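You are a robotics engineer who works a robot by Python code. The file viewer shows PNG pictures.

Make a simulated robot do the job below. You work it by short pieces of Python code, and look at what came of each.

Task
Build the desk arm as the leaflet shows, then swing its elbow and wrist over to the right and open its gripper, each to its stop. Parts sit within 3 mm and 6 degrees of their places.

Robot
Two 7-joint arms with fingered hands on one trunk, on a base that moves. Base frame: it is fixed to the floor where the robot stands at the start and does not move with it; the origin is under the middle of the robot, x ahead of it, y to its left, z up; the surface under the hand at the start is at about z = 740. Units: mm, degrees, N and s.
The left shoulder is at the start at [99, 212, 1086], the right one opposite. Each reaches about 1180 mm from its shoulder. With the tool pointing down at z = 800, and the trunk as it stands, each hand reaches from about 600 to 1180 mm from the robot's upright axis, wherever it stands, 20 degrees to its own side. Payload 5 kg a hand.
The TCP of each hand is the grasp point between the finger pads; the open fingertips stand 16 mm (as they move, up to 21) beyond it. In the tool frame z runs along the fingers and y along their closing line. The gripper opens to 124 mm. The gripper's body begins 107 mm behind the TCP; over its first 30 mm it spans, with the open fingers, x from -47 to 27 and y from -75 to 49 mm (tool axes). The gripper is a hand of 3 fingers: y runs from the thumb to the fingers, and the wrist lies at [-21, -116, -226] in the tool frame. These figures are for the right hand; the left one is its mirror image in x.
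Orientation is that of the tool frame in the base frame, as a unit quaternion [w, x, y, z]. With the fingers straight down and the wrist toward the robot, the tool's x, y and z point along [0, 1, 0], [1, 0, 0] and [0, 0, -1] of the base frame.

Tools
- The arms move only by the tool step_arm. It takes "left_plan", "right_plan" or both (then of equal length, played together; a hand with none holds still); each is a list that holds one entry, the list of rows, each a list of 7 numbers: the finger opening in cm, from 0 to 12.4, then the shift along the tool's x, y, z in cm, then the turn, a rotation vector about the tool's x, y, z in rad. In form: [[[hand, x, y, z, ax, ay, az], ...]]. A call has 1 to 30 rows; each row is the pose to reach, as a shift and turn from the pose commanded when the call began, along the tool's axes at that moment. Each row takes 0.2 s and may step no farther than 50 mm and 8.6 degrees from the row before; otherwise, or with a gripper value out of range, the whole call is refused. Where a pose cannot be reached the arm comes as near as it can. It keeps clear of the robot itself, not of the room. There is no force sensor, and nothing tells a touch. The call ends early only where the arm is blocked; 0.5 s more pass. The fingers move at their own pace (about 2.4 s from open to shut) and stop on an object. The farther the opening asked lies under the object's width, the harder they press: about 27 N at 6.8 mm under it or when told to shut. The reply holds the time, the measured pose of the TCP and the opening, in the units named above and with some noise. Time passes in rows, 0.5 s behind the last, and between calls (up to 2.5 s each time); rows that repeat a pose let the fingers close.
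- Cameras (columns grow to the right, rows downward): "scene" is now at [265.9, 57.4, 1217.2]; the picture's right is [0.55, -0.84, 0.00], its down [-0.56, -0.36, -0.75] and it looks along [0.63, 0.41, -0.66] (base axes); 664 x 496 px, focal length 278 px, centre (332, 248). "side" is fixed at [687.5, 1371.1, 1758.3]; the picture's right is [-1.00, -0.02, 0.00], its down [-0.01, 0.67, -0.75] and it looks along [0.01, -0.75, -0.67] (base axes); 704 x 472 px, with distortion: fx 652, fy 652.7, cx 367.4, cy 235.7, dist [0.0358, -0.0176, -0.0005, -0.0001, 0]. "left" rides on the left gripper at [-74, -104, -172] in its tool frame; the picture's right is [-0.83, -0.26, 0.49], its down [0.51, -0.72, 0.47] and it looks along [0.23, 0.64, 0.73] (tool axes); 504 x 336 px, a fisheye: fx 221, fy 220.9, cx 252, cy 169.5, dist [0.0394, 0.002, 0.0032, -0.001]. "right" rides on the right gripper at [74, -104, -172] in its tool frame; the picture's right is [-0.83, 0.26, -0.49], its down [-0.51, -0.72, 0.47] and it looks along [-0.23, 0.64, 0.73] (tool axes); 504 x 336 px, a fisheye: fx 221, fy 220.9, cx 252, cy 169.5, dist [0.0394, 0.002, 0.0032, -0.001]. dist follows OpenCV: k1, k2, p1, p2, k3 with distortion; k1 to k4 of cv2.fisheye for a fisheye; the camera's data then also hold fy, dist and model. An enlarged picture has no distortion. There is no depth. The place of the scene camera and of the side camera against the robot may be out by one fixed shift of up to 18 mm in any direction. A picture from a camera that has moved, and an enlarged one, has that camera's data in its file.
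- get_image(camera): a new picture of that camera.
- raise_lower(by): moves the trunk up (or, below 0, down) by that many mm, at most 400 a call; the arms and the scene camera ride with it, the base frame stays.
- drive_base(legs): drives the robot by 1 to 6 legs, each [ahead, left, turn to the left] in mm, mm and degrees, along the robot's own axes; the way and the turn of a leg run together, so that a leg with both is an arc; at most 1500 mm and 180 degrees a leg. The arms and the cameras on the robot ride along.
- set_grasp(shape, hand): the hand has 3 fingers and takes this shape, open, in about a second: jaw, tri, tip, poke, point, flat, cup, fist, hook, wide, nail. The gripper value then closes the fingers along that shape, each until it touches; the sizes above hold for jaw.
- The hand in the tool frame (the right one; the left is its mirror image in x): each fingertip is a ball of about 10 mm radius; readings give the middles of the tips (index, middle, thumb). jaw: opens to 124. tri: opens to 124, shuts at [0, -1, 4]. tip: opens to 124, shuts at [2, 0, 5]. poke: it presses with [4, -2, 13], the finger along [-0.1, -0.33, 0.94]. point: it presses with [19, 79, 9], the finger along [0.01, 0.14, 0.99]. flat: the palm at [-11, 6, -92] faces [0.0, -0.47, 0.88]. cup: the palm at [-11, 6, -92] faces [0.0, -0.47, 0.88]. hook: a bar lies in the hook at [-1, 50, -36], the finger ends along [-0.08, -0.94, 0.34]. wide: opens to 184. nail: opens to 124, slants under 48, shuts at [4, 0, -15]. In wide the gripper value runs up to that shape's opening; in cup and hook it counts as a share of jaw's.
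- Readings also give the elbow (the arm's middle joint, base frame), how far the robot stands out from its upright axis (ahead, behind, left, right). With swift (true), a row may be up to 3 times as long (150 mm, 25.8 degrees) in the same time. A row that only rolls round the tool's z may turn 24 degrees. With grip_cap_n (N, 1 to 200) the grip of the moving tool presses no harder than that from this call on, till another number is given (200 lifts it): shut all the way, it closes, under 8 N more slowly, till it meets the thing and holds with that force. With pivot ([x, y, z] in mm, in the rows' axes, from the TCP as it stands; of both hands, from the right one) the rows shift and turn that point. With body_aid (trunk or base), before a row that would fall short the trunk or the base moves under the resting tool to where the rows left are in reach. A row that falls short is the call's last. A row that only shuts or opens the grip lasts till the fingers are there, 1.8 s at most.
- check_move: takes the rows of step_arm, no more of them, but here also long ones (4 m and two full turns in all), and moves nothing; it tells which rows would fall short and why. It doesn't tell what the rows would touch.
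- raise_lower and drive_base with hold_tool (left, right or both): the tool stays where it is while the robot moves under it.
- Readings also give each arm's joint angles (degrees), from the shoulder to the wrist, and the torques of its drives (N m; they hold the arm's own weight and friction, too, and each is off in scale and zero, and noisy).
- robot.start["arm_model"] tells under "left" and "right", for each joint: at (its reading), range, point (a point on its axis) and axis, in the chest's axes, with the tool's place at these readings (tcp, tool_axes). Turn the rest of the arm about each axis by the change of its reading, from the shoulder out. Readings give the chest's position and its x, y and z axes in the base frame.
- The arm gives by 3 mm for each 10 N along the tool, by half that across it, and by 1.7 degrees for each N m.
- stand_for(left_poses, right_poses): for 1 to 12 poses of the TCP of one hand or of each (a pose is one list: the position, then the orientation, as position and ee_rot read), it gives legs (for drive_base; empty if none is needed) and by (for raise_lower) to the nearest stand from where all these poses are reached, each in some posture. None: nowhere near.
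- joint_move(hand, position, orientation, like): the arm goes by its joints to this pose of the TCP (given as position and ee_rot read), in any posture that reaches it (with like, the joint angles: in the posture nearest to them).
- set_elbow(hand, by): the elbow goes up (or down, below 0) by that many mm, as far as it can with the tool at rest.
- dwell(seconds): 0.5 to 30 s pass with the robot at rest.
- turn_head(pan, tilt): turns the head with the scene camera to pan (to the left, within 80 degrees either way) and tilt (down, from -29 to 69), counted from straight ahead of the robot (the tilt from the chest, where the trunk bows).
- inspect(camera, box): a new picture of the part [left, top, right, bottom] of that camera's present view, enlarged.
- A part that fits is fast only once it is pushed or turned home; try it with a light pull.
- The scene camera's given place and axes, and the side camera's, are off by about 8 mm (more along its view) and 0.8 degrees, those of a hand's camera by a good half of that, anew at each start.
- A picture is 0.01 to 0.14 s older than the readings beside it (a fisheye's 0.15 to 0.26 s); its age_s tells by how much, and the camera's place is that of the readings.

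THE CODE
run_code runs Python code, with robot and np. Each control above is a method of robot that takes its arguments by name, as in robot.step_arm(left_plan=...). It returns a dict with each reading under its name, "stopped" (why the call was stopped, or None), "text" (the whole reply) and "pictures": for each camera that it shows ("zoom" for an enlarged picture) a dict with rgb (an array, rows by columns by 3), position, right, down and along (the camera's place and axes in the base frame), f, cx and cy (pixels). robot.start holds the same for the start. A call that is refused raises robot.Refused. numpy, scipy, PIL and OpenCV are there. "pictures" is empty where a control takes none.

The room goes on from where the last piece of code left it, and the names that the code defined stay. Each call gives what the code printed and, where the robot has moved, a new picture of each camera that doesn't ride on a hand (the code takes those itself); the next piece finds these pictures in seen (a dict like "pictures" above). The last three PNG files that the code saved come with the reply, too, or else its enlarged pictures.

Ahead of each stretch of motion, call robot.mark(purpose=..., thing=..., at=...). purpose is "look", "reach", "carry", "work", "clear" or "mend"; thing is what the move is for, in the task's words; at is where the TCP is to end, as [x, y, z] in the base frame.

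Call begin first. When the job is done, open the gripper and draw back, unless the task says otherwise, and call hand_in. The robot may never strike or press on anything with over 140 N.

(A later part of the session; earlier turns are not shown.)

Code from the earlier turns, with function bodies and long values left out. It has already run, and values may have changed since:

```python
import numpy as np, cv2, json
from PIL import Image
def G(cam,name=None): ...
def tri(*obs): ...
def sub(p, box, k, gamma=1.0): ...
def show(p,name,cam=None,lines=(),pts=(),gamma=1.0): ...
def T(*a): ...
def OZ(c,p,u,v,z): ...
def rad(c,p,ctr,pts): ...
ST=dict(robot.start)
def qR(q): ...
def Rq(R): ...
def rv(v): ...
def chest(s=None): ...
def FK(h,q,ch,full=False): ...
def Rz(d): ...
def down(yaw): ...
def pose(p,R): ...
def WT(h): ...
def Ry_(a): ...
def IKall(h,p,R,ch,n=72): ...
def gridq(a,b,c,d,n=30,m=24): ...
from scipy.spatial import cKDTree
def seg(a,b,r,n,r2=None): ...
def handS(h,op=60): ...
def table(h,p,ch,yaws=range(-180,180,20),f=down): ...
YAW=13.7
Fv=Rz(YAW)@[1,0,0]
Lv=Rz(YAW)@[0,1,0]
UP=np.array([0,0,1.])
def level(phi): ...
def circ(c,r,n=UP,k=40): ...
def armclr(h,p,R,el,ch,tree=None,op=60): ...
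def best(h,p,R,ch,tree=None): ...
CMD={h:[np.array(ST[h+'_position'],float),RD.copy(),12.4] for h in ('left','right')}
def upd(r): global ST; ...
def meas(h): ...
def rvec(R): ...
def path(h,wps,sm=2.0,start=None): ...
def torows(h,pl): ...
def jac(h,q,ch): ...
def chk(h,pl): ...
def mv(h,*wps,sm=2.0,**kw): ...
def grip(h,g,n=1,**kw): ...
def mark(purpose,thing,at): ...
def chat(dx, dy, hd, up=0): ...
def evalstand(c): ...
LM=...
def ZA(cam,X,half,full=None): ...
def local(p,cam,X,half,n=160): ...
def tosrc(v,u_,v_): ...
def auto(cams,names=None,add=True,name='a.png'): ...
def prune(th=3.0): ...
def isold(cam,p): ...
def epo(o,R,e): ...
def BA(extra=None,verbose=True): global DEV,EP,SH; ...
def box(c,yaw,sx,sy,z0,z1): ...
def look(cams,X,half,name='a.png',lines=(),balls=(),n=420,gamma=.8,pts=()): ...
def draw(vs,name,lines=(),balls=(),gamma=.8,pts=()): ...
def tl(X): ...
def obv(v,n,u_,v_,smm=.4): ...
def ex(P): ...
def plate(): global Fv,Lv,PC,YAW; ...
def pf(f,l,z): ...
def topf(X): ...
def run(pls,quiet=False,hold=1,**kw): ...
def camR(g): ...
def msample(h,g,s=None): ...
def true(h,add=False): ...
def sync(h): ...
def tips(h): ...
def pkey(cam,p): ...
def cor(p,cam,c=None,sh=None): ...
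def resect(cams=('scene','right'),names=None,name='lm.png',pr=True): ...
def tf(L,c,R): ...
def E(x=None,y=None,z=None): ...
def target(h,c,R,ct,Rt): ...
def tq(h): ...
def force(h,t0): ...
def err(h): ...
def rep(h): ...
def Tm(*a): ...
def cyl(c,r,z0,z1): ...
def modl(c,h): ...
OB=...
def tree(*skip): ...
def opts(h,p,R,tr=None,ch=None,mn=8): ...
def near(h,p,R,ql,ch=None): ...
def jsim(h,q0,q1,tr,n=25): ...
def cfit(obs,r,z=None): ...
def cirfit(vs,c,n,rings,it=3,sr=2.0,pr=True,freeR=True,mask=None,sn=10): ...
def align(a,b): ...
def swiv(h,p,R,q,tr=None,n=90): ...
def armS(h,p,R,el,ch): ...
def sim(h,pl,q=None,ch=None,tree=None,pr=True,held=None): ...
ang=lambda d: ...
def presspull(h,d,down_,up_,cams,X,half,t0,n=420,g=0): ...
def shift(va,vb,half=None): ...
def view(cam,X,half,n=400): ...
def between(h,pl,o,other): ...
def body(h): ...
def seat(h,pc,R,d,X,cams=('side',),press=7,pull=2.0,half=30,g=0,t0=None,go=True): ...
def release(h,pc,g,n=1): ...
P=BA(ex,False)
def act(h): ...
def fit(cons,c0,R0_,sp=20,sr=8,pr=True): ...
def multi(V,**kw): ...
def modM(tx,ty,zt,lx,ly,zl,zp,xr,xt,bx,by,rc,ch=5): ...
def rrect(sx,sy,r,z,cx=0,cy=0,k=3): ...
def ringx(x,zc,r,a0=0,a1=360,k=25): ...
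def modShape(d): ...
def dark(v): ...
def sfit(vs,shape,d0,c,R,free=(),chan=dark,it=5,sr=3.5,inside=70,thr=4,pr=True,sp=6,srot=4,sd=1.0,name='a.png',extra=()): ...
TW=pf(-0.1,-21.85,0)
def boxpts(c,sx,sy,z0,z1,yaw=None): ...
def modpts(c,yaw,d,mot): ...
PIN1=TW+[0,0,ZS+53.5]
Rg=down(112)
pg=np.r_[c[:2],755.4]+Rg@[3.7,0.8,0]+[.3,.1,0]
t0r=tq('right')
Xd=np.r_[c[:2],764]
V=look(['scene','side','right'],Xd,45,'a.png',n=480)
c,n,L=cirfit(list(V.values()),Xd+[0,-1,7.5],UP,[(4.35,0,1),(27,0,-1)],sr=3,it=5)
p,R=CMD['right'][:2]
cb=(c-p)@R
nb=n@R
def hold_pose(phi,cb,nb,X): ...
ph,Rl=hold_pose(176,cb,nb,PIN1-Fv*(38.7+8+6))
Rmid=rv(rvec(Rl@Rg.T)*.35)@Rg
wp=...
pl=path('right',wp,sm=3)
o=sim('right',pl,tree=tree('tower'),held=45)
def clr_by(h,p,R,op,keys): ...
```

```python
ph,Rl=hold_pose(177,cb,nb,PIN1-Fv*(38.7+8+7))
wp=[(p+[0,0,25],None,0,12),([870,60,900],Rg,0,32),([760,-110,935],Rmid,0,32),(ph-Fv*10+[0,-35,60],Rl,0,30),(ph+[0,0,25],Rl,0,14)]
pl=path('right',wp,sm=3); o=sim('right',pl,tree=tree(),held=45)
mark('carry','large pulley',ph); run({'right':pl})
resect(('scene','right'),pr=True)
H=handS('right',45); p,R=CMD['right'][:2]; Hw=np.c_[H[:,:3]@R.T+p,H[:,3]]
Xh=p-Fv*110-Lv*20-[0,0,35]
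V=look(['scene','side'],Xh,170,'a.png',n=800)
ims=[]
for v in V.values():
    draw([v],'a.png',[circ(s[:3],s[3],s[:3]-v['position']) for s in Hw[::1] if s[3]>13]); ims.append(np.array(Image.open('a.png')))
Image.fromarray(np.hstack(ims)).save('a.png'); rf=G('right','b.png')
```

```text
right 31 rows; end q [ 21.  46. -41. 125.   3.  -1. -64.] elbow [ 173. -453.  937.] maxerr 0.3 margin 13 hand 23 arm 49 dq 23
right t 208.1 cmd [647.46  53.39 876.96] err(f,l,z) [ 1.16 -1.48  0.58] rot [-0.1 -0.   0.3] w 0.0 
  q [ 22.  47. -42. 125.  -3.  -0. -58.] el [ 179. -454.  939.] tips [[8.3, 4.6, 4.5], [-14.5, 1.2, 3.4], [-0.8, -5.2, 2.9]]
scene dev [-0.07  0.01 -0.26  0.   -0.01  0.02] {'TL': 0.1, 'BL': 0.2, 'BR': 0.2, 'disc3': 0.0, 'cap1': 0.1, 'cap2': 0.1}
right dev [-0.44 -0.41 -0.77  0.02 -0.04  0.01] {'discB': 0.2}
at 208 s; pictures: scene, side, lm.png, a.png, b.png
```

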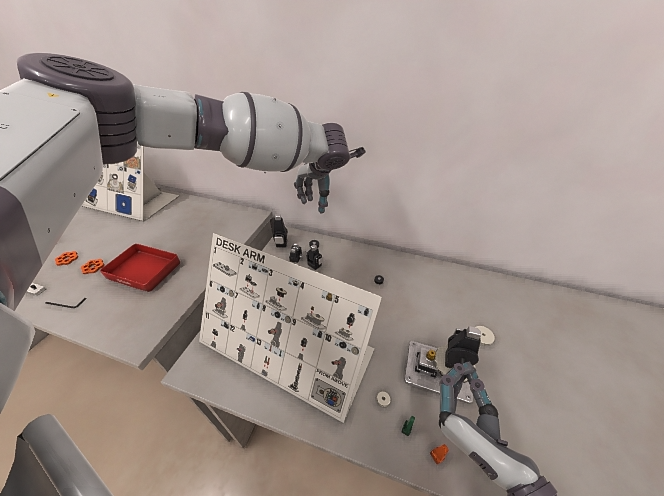

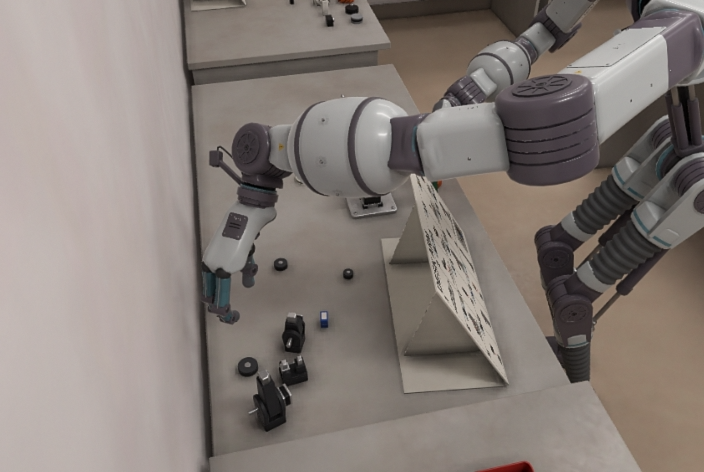

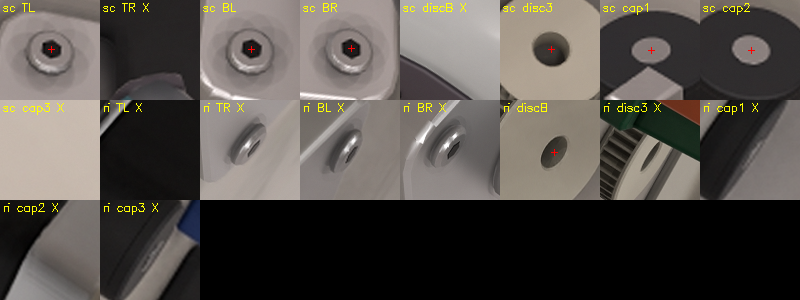

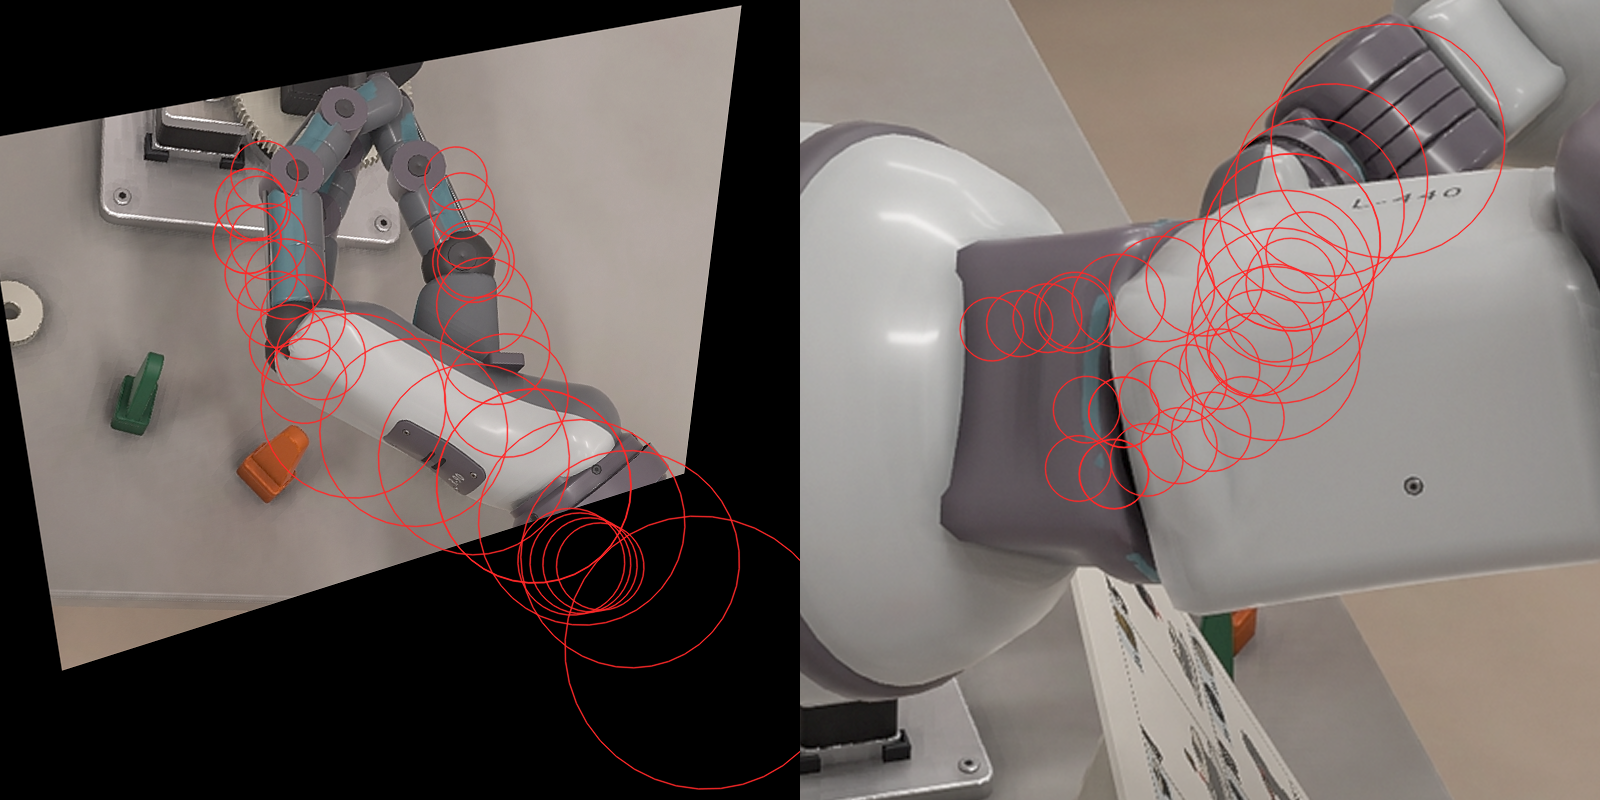

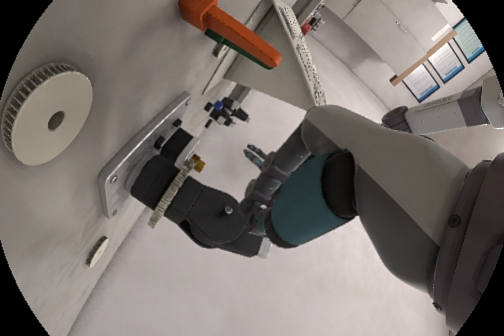

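```python
sc=G('scene'); X=OZ('scene',sc,483,335,748); print(X)
V=look(['scene','right','left'],X,45,'a.png',n=500)
vs=[v for v in V.values() if v]
VB=look(['scene','right'],P['discB'],32,'b.png',n=400)
Vt=look(['scene','right'],TW+[0,0,855],72,'c.png',n=450)
```

```text
[859.6   16.64 748.  ]
at 208 s; pictures: a.png, b.png, c.png
```

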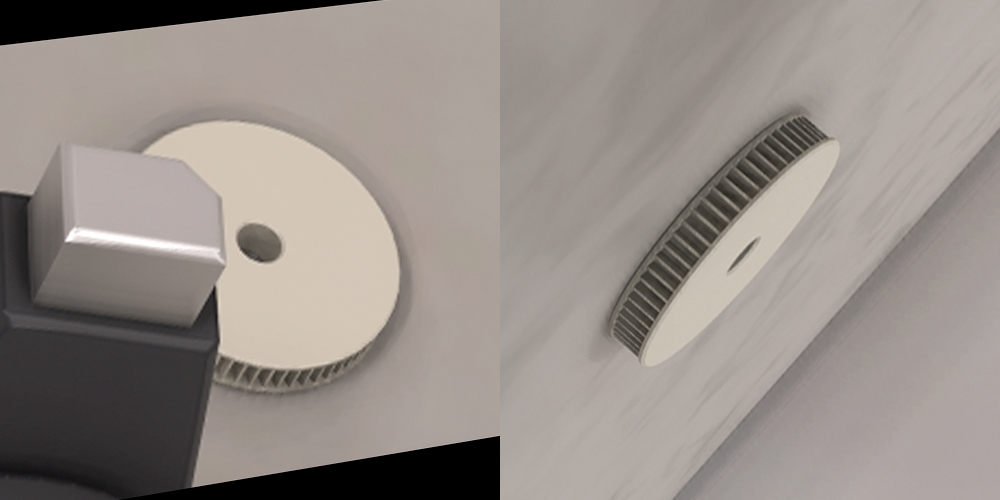

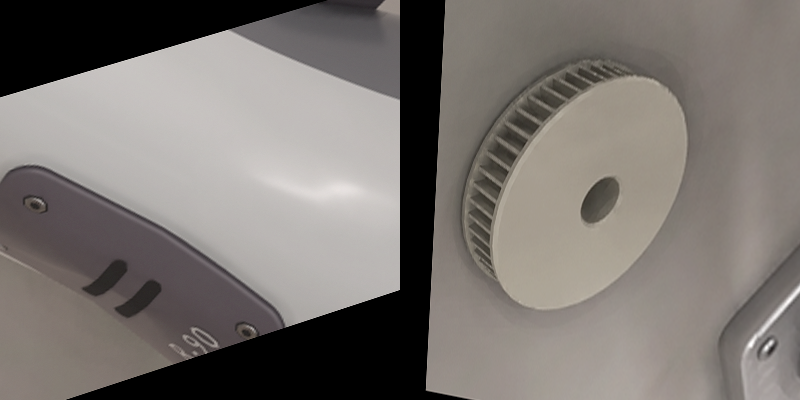

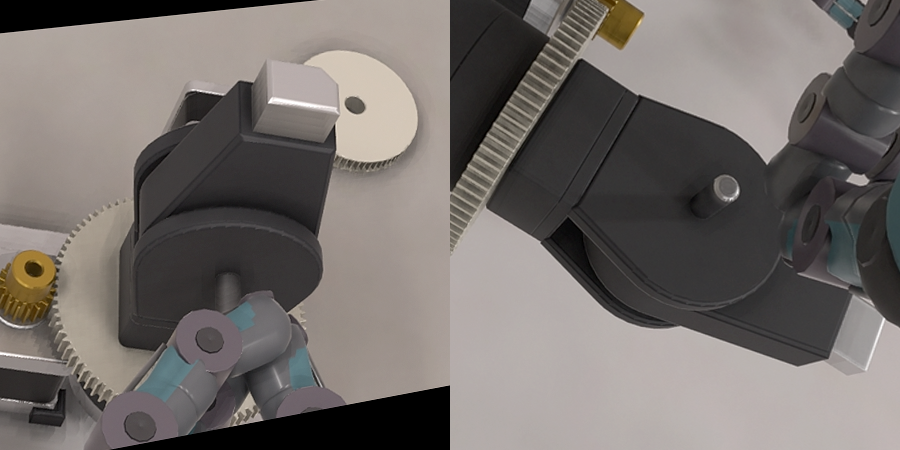

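```python
import inspect as _i
print(LM.keys() if hasattr(LM,'keys') else LM)
print(P)
print(CMD)
print(OB.keys())
s=G('scene','s.png'); d=G('side','d.png'); r=G('right','r.png')
```

```text
dict_keys(['TL', 'TR', 'BL', 'BR', 'discB', 'disc3', 'cap1', 'cap2', 'cap3'])
{'TL': array([731.36, 164.35, 751.96]), 'TR': array([763.26,  36.06, 751.99]), 'BL': array([641.96, 142.07, 752.  ]), 'BR': array([673.85,  13.82, 752.05]), 'cap2': array([889.8 , 338.23, 752.53]), 'discA': array([833.11, 270.76, 747.84]), 'pin': array([686.36, 205.35, 758.96]), 'mot': array([849.27, 136.84, 794.97]), 'lfbase': array([670.6 , 246.58, 741.55]), 'cap3': array([740.65, 365.48, 752.58]), 'brg': array([926.74, 447.78, 747.79]), 'cap1': array([918.99, 614.19, 752.48]), 'disc3': array([568.96, 175.16, 748.06]), 'discB': array([577.62, -48.17, 748.24]), 'fa1': array([503.8 , 310.98, 802.7 ]), 'fa2': array([510.2 , 248.43, 802.55]), 'fa3': array([482.09, 308.72, 764.82]), 'fa4': array([488.45, 246.24, 764.45]), 'lftr': array([ 627.79,  242.86, 1004.7 ]), 'lftl': array([ 586.87,  661.16, 1004.62]), 'ri0': array([871.02, 177.42, 829.49]), 'rt0': array([821.66, 100.78, 831.04]), 'li0': array([ 602.37,  565.27, 1166.45]), 'lt0': array([ 459.06,  574.47, 1168.23])}
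{'left': [array([918.99, 604.19, 930.  ]), array([[-0.94,  0.34,  0.  ],
       [ 0.34,  0.94,  0.  ],
       [ 0.  ,  0.  , -1.  ]]), 5.6], 'right': [array([647.46,  53.39, 876.96]), array([[ 0.03, -0.26,  0.97],
       [-0.05,  0.96,  0.26],
       [-1.  , -0.05,  0.01]]), 0]}
dict_keys(['leaf', 'elb', 'wr', 'palm', 'tt', 'green', 'orange', 'motor', 'servo', 'wall', 'tower', 'table', 'next'])
at 208 s; pictures: s.png, d.png, r.png
```

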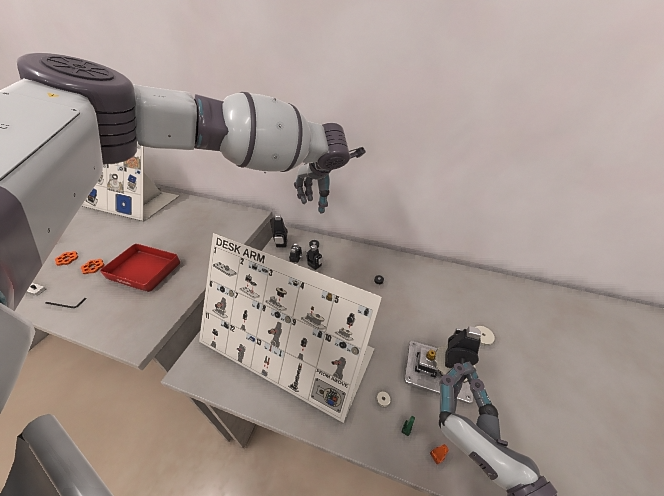

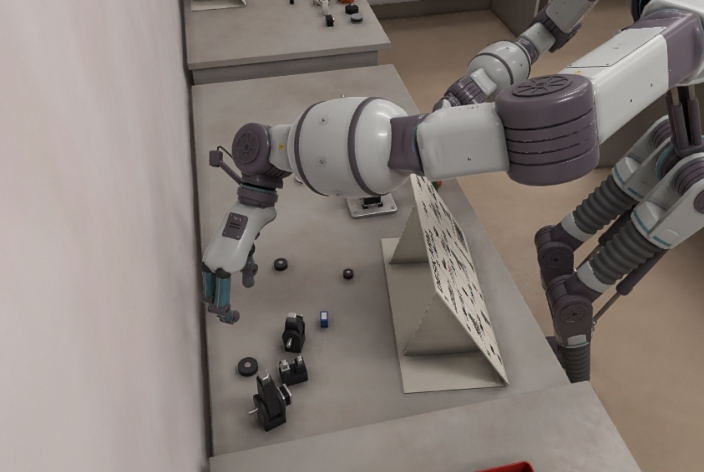

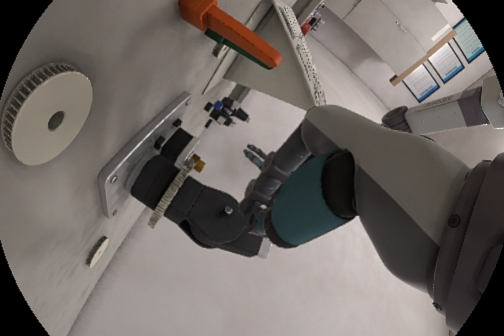

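```python
vs=look(['scene','right','side'],np.array([860.5,15,748]),50)
```

```text
at 208 s; pictures: a.png
```

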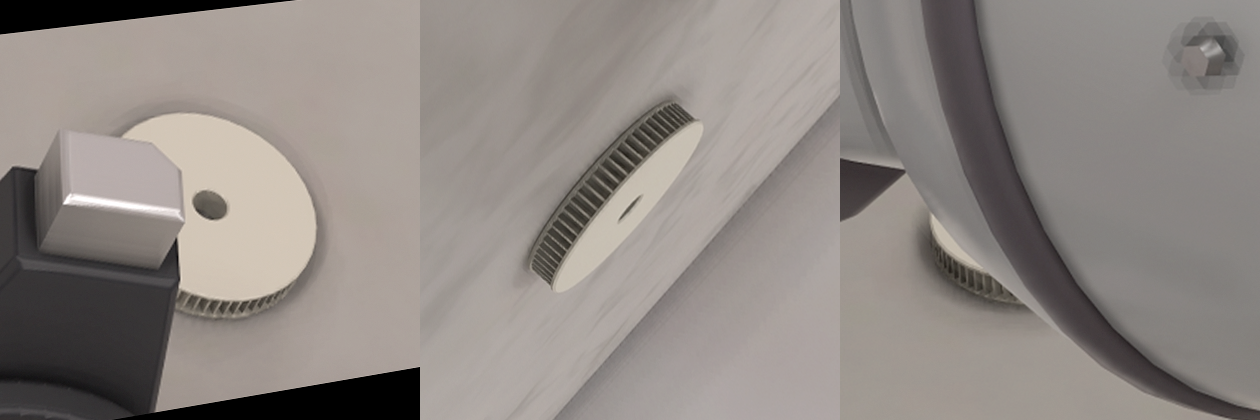

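```python
resect(('scene','right'))
vs=look(['scene','right'],np.array([860.5,15,748]),40)
c,n,L=cirfit([vs['scene']],[860.5,15,748],UP,[(4.35,0,1),(27,0,-1)],sn=0.01,freeR=False)
# bring to z=748 along the scene ray
o=vs['scene']['position']; cA=o+(c-o)*(748-o[2])/(c[2]-o[2]); print(cA)
draw([vs['scene'],vs['right']],'a.png',[circ(cA,27),circ(cA,4.35)])
tr=tree('table')
p0,R0_,_=CMD['right']
for yaw in (95,105):
    Rg=down(yaw)
    def slerp(Ra,Rb,t): return rv(rvec(Rb@Ra.T)*t)@Ra
    wps=[(p0-Fv*25-Lv*30+UP*10,None,0,25),(np.array([720,-70,900.]),slerp(R0_,Rg,.45),7.6,35),(cA+[-30,-25,95],Rg,7.6,35),(cA+[0,0,50],Rg,7.6,25)]
    pl=path('right',wps); o=sim('right',pl,tree=tr); print([int(x[4]) for x in o])
    print(clr_by('right',cA+[0,0,7],Rg,76,['tower','tt','motor','wall']))
```

```text
scene dev [-0.07  0.02 -0.21  0.   -0.01  0.02] {'TL': 0.0, 'BL': 0.2, 'BR': 0.1, 'disc3': 0.1, 'cap1': 0.1, 'cap2': 0.1}
right dev [-0.44 -0.41 -0.78  0.02 -0.04  0.01] {'discB': 0.2}
circle [862.64  15.06 747.02] plate [ 137.44 -110.45  747.02] normal(f,l,z) [-0.0, -0.0, 1.0] r [ 4.29 27.  ] inliers 102 / 103 sd [1.06 0.26 1.27 0.01 0.01]
[861.82  15.25 748.  ]
right 19 rows; end q [ 90.  33. -85.  74. 108. -59. -67.] elbow [ 547. -354. 1127.] maxerr 0.3 margin 14 hand 18 arm 144 dq 18
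[17, 32, 30, 24, 23, 18, 24, 36, 39, 32, 26, 20, 21, 27, 38, 51, 64, 74, 77]
{'tower': (77, [12, 45, -81]), 'tt': (76, [14, 61, -50]), 'motor': (113, [14, 61, -50]), 'wall': (212, [-21, -116, -226])}
right 19 rows; end q [ 98.  31. -98.  69. 122. -60. -81.] elbow [ 573. -334. 1172.] maxerr 0.2 margin 14 hand 18 arm 144 dq 21
[17, 32, 30, 24, 23, 18, 25, 38, 41, 33, 26, 22, 19, 24, 31, 42, 54, 63, 66]
{'tower': (69, [13, 53, -66]), 'tt': (66, [14, 61, -50]), 'motor': (105, [14, 61, -50]), 'wall': (192, [-21, -116, -226])}
at 208 s; pictures: lm.png, a.png
```

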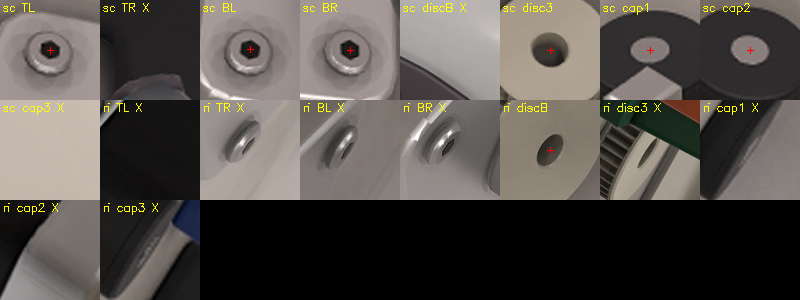

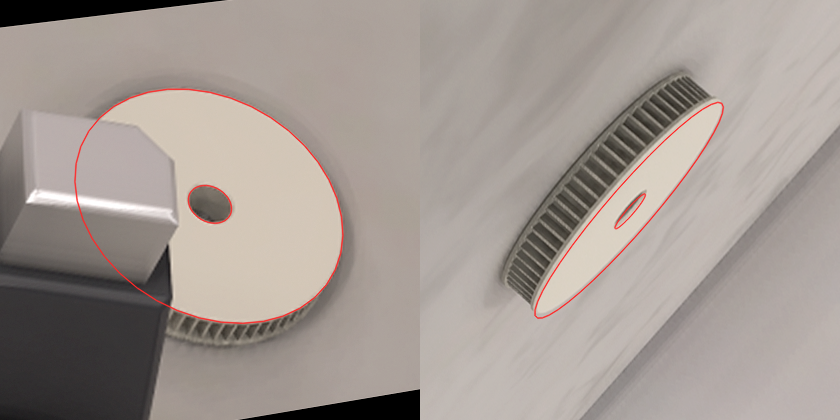

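```python
Rg=down(97)
pg=cA-Rg@np.array([-3.6,1.0,0]); pg[2]=755.4
wps=[(p0-Fv*22-Lv*30+UP*25,None,0,25),(np.array([725,-80,920.]),slerp(R0_,Rg,.45),6.4,35),(pg+[-20,-25,95],Rg,6.4,35),(pg+[0,0,25],Rg,6.4,25)]
pl=path('right',wps); o=sim('right',pl,tree=tr); print([int(x[4]) for x in o])
assert min(x[4] for x in o)>15
mark('mend','large pulley',pg)
run({'right':pl})
print(ST['right_fingertips'], tips('right'))
resect(('scene','right'))
vs=look(['scene','right'],cA+[0,0,10],60,lines=[circ(cA,27),circ(cA,4.35)],balls=tips('right'),n=600)
```

```text
right 20 rows; end q [ 91.  33. -87.  72. 111. -58. -71.] elbow [ 550. -350. 1127.] maxerr 0.2 margin 13 hand 18 arm 144 dq 19
[17, 30, 34, 34, 28, 26, 36, 53, 59, 53, 41, 35, 34, 38, 45, 53, 58, 64, 69, 71]
right t 212.7 cmd [858.37  13.82 780.4 ] err(f,l,z) [0.08 0.72 0.36] rot [-0.1 -0.1  0.2] w 63.4 
  q [ 84.  32. -76.  72. 102. -64. -69.] el [ 536. -341. 1091.] tips [[7.6, 41.9, 4.3], [-15.0, 41.6, 5.6], [-0.7, -42.5, 3.2]]
[[7.6, 41.9, 4.3], [-15.0, 41.6, 5.6], [-0.7, -42.5, 3.2]] [[844.91  55.19 776.51]
 [867.37  57.7  775.27]
 [863.66 -27.52 777.82]]
scene dev [-0.08 -0.06 -0.29 -0.   -0.01  0.02] {'TL': 0.0, 'BL': 0.1, 'BR': 0.1, 'discB': 0.2, 'disc3': 0.2, 'cap1': 0.1, 'cap2': 0.1}
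right dev [ 0.41  1.15 -0.86  0.05 -0.1   0.06] {'TL': 0.2, 'TR': 0.7, 'BR': 0.9, 'discB': 0.6, 'disc3': 0.5, 'cap1': 0.2, 'cap3': 0.2}
at 213 s; pictures: scene, side, lm.png, a.png
```

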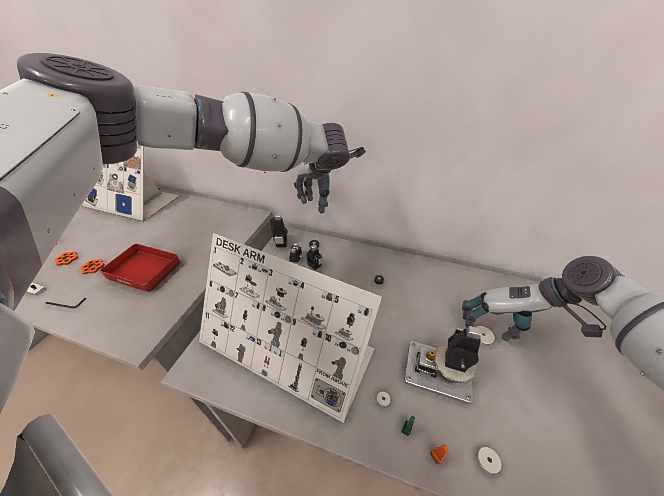

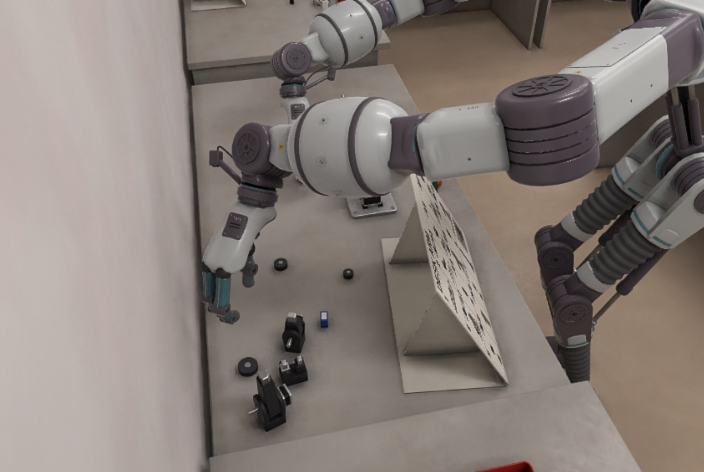

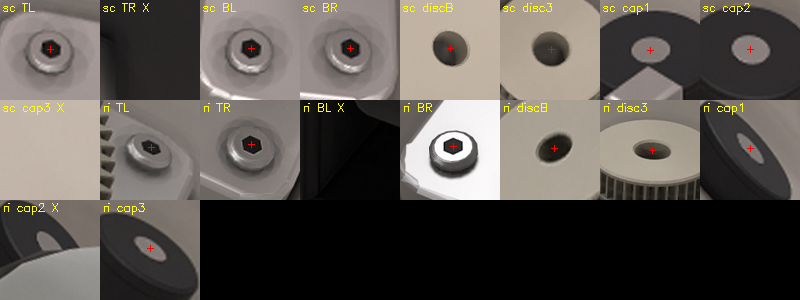

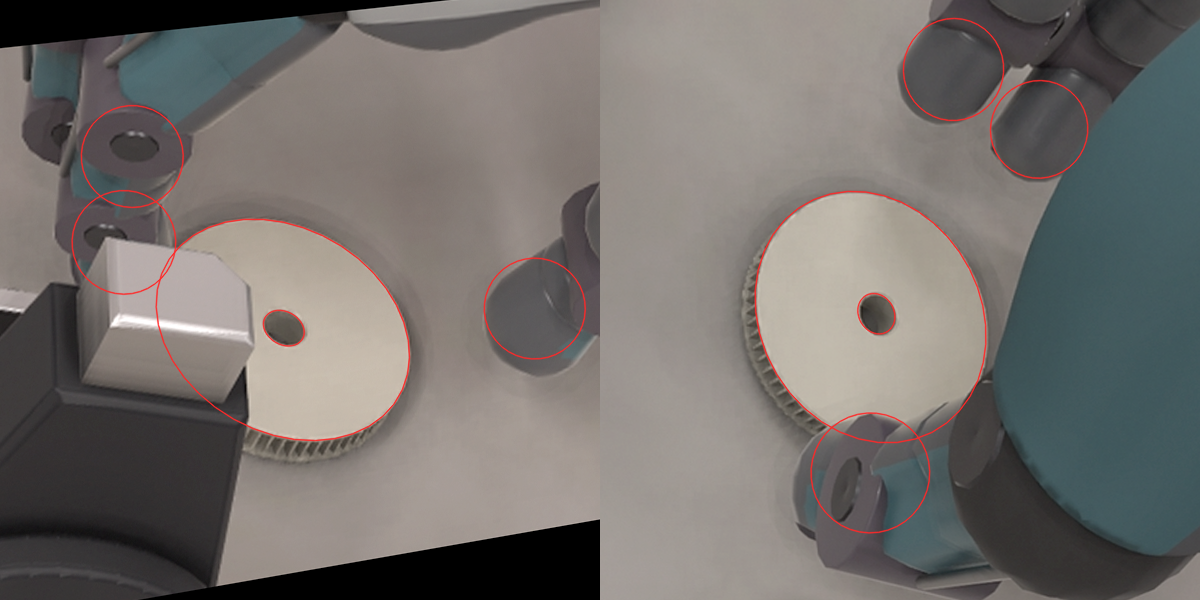

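```python
def flatR(h,R,tp,thumb_low=0.3):
    tp=np.array(tp,float); b=tp+np.outer([9.6,9.6,10.8-thumb_low],[0,0,1]); n=np.cross(b[0]-b[2],b[1]-b[2]); n/=np.linalg.norm(n); n*=np.sign(n[2])
    R2=align(R@n,-UP)@R; return R2,(b@n).mean()
Rg2,dz=flatR('right',Rg,[[7.6,36,4.4],[-15.1,36,5.5],[-.7,-36.6,3.4]]); print(dz,np.degrees(rvec(Rg.T@Rg2)))
pg=cA-Rg2@np.array([-3.7,0.8,6]); pg[2]=740+dz+0.1
pg[:2]-=(Rz(YAW)@np.array([0,.7,0]))[:2]
mv('right',(pg+[0,0,8],Rg2,5.8,12),(pg,Rg2,5.8,5),sm=1.5,hold=0,quiet=True)
grip('right',0,n=4,hold=0,grip_cap_n=5)
print(tips('right'))
v0=look(['scene','right'],cA,45,lines=[circ(cA,27),circ(cA,4.35)],balls=tips('right'),n=600)
```

```text
14.102371001653466 [-0.4  -2.77 -0.  ]
right t 215.5 cmd [858.14  13.25 754.2 ] err(f,l,z) [1.08 1.86 3.  ] rot [0.2 0.1 0. ] w 45.4 
  q [ 82.  32. -76.  72. 101. -61. -71.] el [ 531. -346. 1076.] tips [[8.1, 29.5, 4.1], [-14.9, 31.8, 5.0], [-0.3, -36.0, 3.9]]
[[846.82  43.89 753.35]
 [869.38  48.99 753.53]
 [863.15 -20.09 753.25]]
at 215 s; pictures: scene, side, a.png
```

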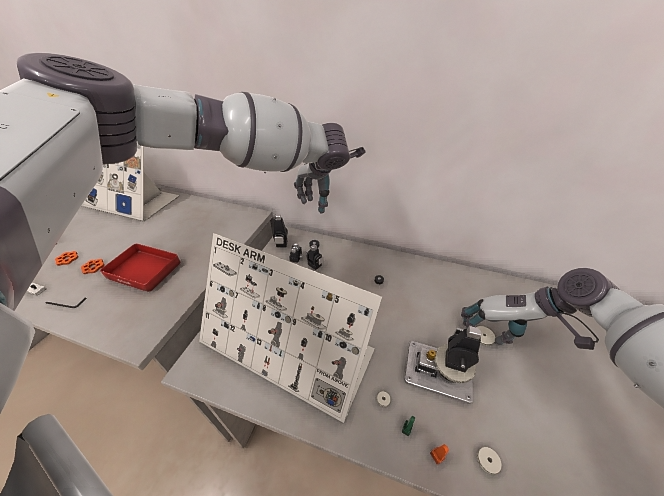

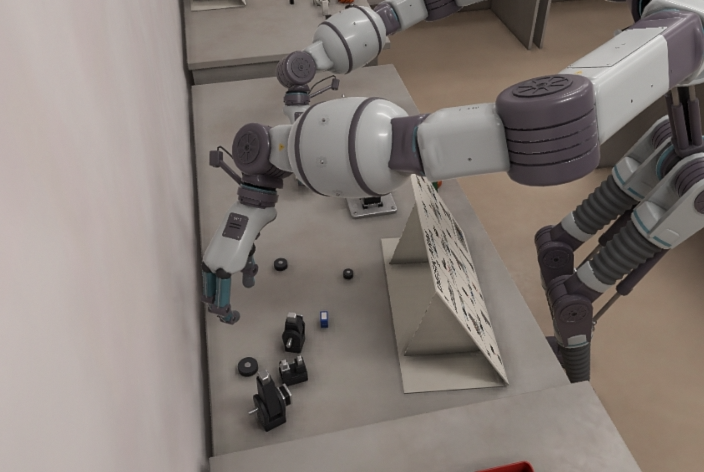

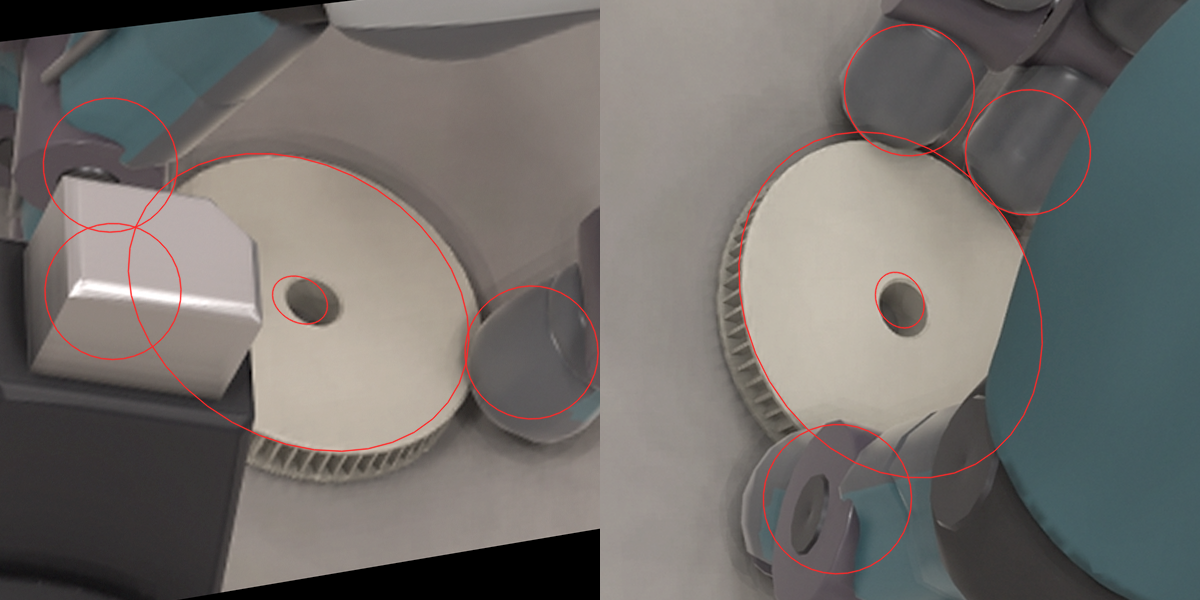

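```python
resect(('scene','right'))
pa,Ra=act('right'); print('act',pa,pa-CMD['right'][0],np.degrees(rvec(Ra@CMD['right'][1].T)),'true',true('right')[0],'meas',meas('right')[0])
tp=np.array(ST['right_fingertips'])@Ra.T+pa; print(tp)
vs=look(['scene','right'],cA,40,n=600)
c,n,L=cirfit([vs['scene'],vs['right']],cA+[0.5,-2,0],UP,[(4.35,0,1),(27,0,-1)])
print([ (np.linalg.norm((t-c)[:2]),t[2]-c[2]) for t in tp])
draw([vs['scene'],vs['right']],'a.png',L,tp)
w=look(['scene','side'],tp[2],22,name='b.png',n=600,balls=[tp[2]],gamma=.6)
```

```text
scene dev [-0.09 -0.05 -0.23 -0.   -0.01  0.01] {'TL': 0.0, 'BL': 0.1, 'BR': 0.2, 'discB': 0.2, 'disc3': 0.3, 'cap1': 0.1, 'cap2': 0.1}
right dev [-0.43  0.1  -0.17 -0.07 -0.13 -0.07] {'TL': 0.6, 'TR': 0.2, 'BR': 0.2, 'discB': 0.2, 'disc3': 0.6, 'cap2': 0.0, 'cap3': 0.7}
act [857.8   14.87 757.05] [-0.34  1.62  2.85] [0.04 0.18 0.09] true [858.28  15.54 757.51] meas [859.2  15.1 756.9]
[[846.31  43.21 752.82]
 [868.86  48.33 752.98]
 [862.72 -20.76 752.88]]
circle [862.21  13.35 747.88] plate [ 136.61 -112.01  747.88] normal(f,l,z) [-0.005, -0.002, 1.0] r [ 4.3  26.93] inliers 185 / 189 sd [0.05 0.04 0.07 0.26 0.22]
[(np.float64(33.830204389420736), np.float64(4.945316349840709)), (np.float64(35.61019529767998), np.float64(5.106592655092641)), (np.float64(34.110400915420485), np.float64(5.004230625059904))]
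at 215 s; pictures: lm.png, a.png, b.png
```

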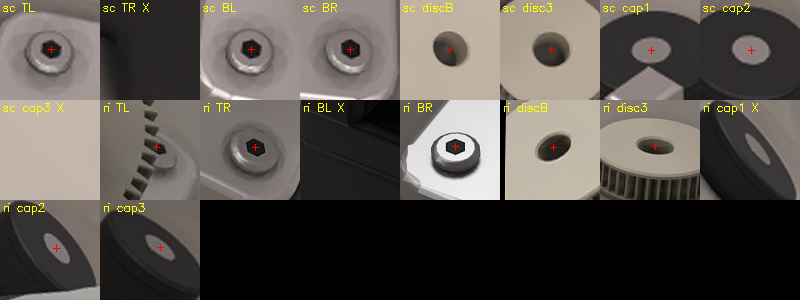

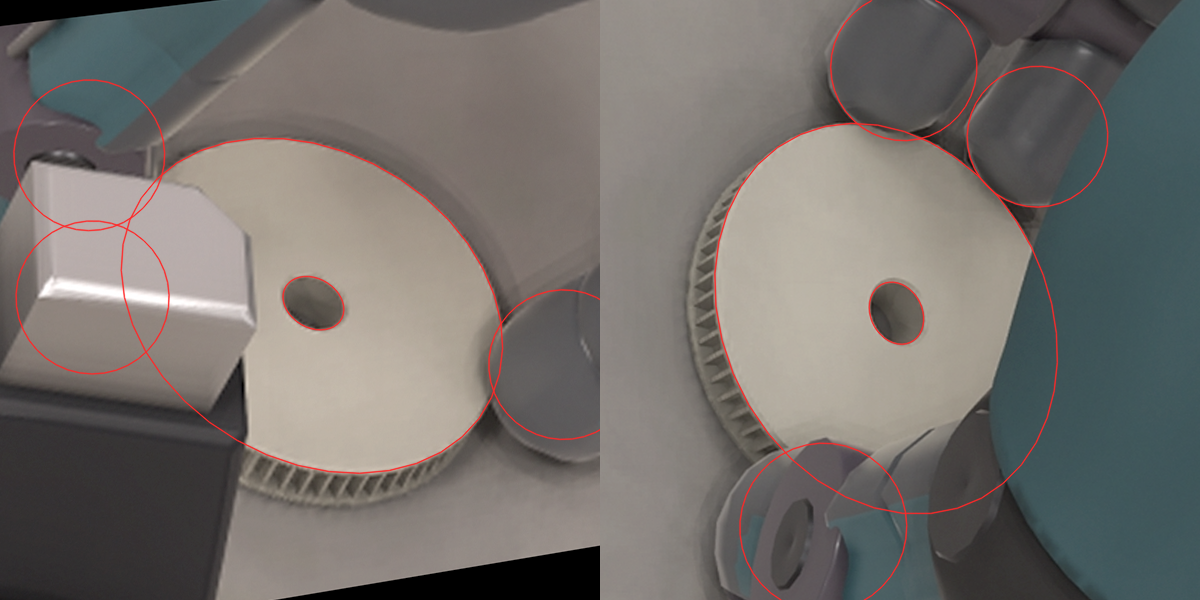

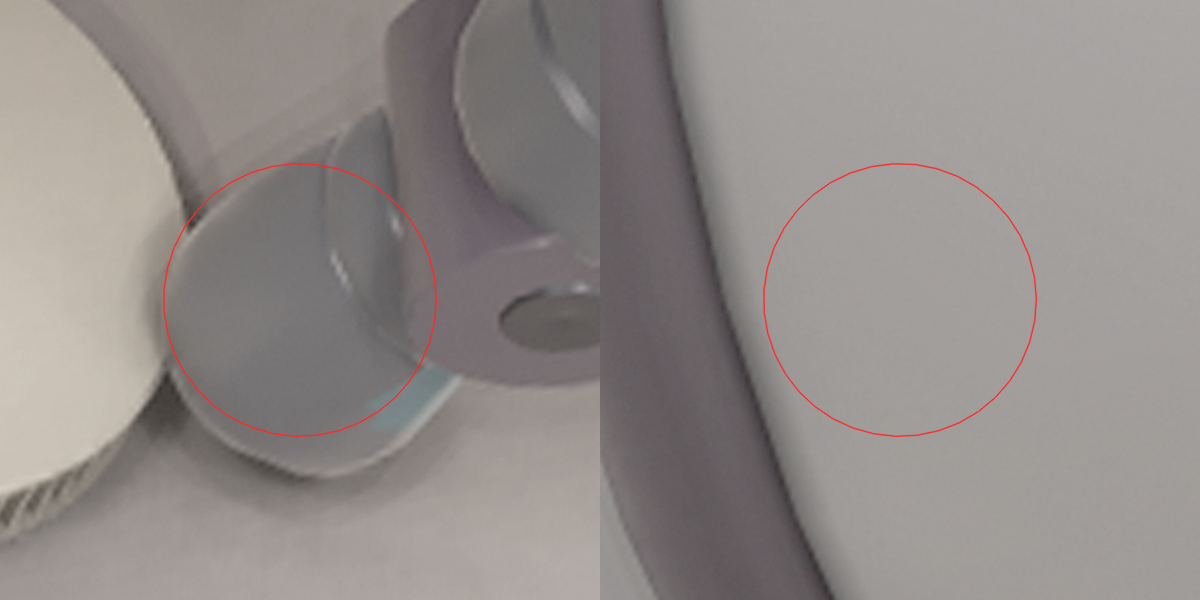

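```python
def inhand(h,c,n):
    p,R=act(h); return R.T@(c-p),R.T@n
cb0,nb0=inhand('right',c,n); print('before',cb0,nb0.round(3))
mark('carry','large pulley',PIN1-Fv*40)
mv('right',(pg+[0,0,13],None,0,6),sm=1.5)
resect(('scene','right'),pr=False)
pa,Ra=act('right'); print('act',pa-CMD['right'][0]); cc=pa+Ra@cb0
vs=look(['scene','right'],cc,40,n=600)
c,n,L=cirfit([vs['scene'],vs['right']],cc-[0,0,1],UP,[(4.35,0,1),(27,0,-1)],sr=3,it=4)
cb1,nb1=inhand('right',c,n); print('after',cb1,nb1.round(3))
draw([vs['scene'],vs['right']],'a.png',L,np.array(ST['right_fingertips'])@Ra.T+pa)
```

```text
before [-3.77 -2.13  9.34] [-0.04  0.01 -1.  ]
right t 217.0 cmd [858.14  13.25 767.2 ] err(f,l,z) [-0.21  0.72  0.45] rot [-0.1  0.2  0.1] w 27.9 
  q [ 83.  33. -77.  73. 102. -61. -70.] el [ 529. -350. 1084.] tips [[8.2, 21.5, 5.2], [-14.6, 21.9, 4.7], [-0.2, -24.9, 4.1]]
act [-0.76  0.15  0.73]
circle [860.46  10.63 757.79] plate [ 134.25 -114.22  757.79] normal(f,l,z) [-0.362, -0.205, 0.909] r [ 2.97 26.26] inliers 54 / 73 sd [0.11 0.07 0.2  0.89 0.92]
after [-2.25 -3.17 10.24] [ 0.29 -0.24 -0.93]
at 218 s; pictures: scene, side, lm.png, a.png
```

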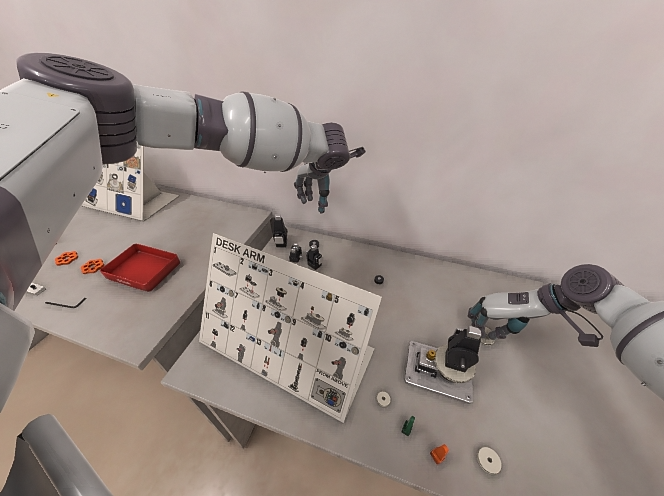

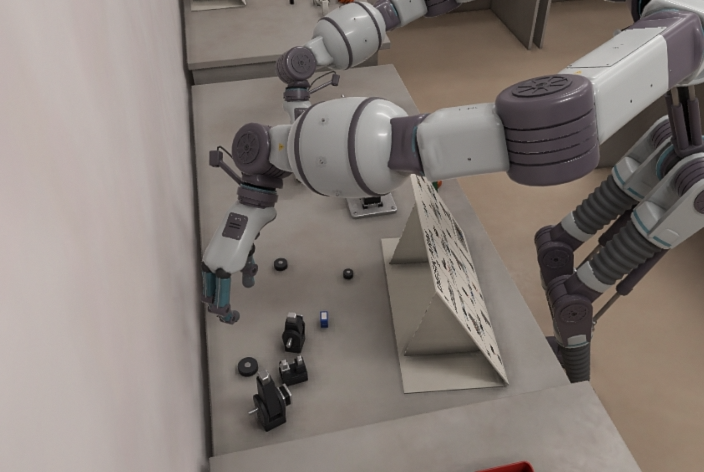

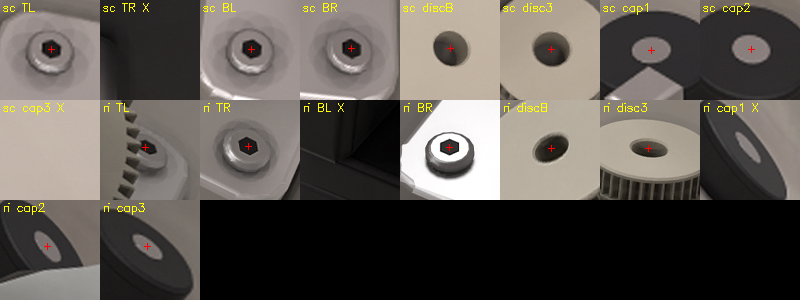

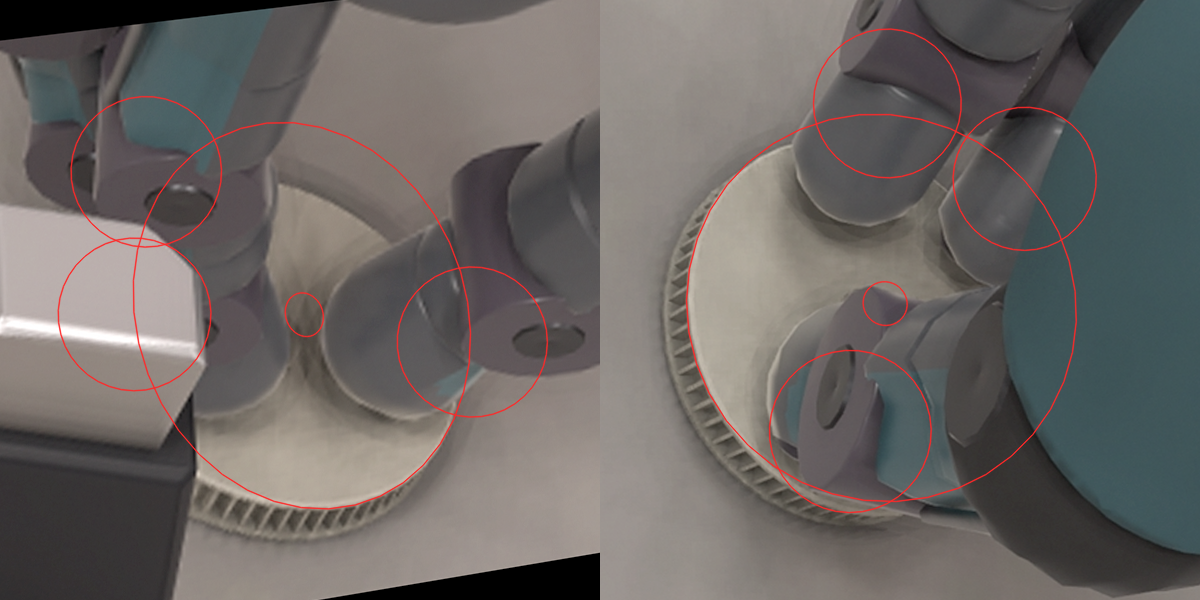

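```python
resect(('scene','right','left'),pr=False)
pl_,Rl_=act('left'); tl=np.array(ST['left_fingertips'])@Rl_.T+pl_; print(tl,ST['left_fingertips'])
w=look(['right','scene','side'],tl.mean(0)+[0,0,8],50,name='a.png',n=640,balls=tl,gamma=.6)
print(robot.start['text'][:3000])
```

```text
[[938.74 636.13 922.79]
 [915.49 644.76 923.81]
 [905.83 568.2  925.48]] [[-8.4, 37.5, 6.2], [16.4, 37.6, 5.1], [-0.9, -37.6, 3.4]]
clock: 0.0
left_position: [432.6, 484.1, 970.5]
left_ee_rot: [0.0, 0.707, 0.707, 0.0]
left_gripper_width: 123.3
left_shape: jaw
left_fingertips: [[-9.1, 70.2, 4.1], [15.9, 71.5, 4.6], [0.3, -72.1, 1.9]]
left_joint angles: [12.0, 60.4, 63.6, 140.1, 80.5, -100.0, 23.0]
left_joint torques: [2.94, 27.15, 9.01, 0.65, -0.43, 1.27, 0.34]
left_elbow: [28.9, 643.9, 890.8]
right_position: [650.2, 48.3, 1074.5]
right_ee_rot: [0.0, 0.707, 0.707, 0.0]
right_gripper_width: 123.6
right_shape: jaw
right_fingertips: [[9.1, 70.4, 4.1], [-15.9, 72.1, 5.0], [0.3, -72.3, 2.4]]
right_joint angles: [125.2, 22.6, -60.4, 117.4, 62.4, -115.2, 79.2]
right_joint torques: [38.18, -0.26, 18.12, -1.7, -1.4, 0.44, 0.18]
right_elbow: [554.4, -366.5, 1091.6]
trunk travel left (down, up): [-275.0, 288.0]
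robot x, y, heading: [0.2, 4.6, 0.1]
stands out: [746.0, 297.0, 729.0, 452.0]
chest position: [83.8, -1.2, 1098.2]
chest axes: [[0.8074, 0.0, -0.59], [0.0, 1.0, 0.0], [0.59, 0.0, 0.8074]]
head pan, tilt: [33.1, 41.6]
at 218 s; pictures: lm.png, a.png
```

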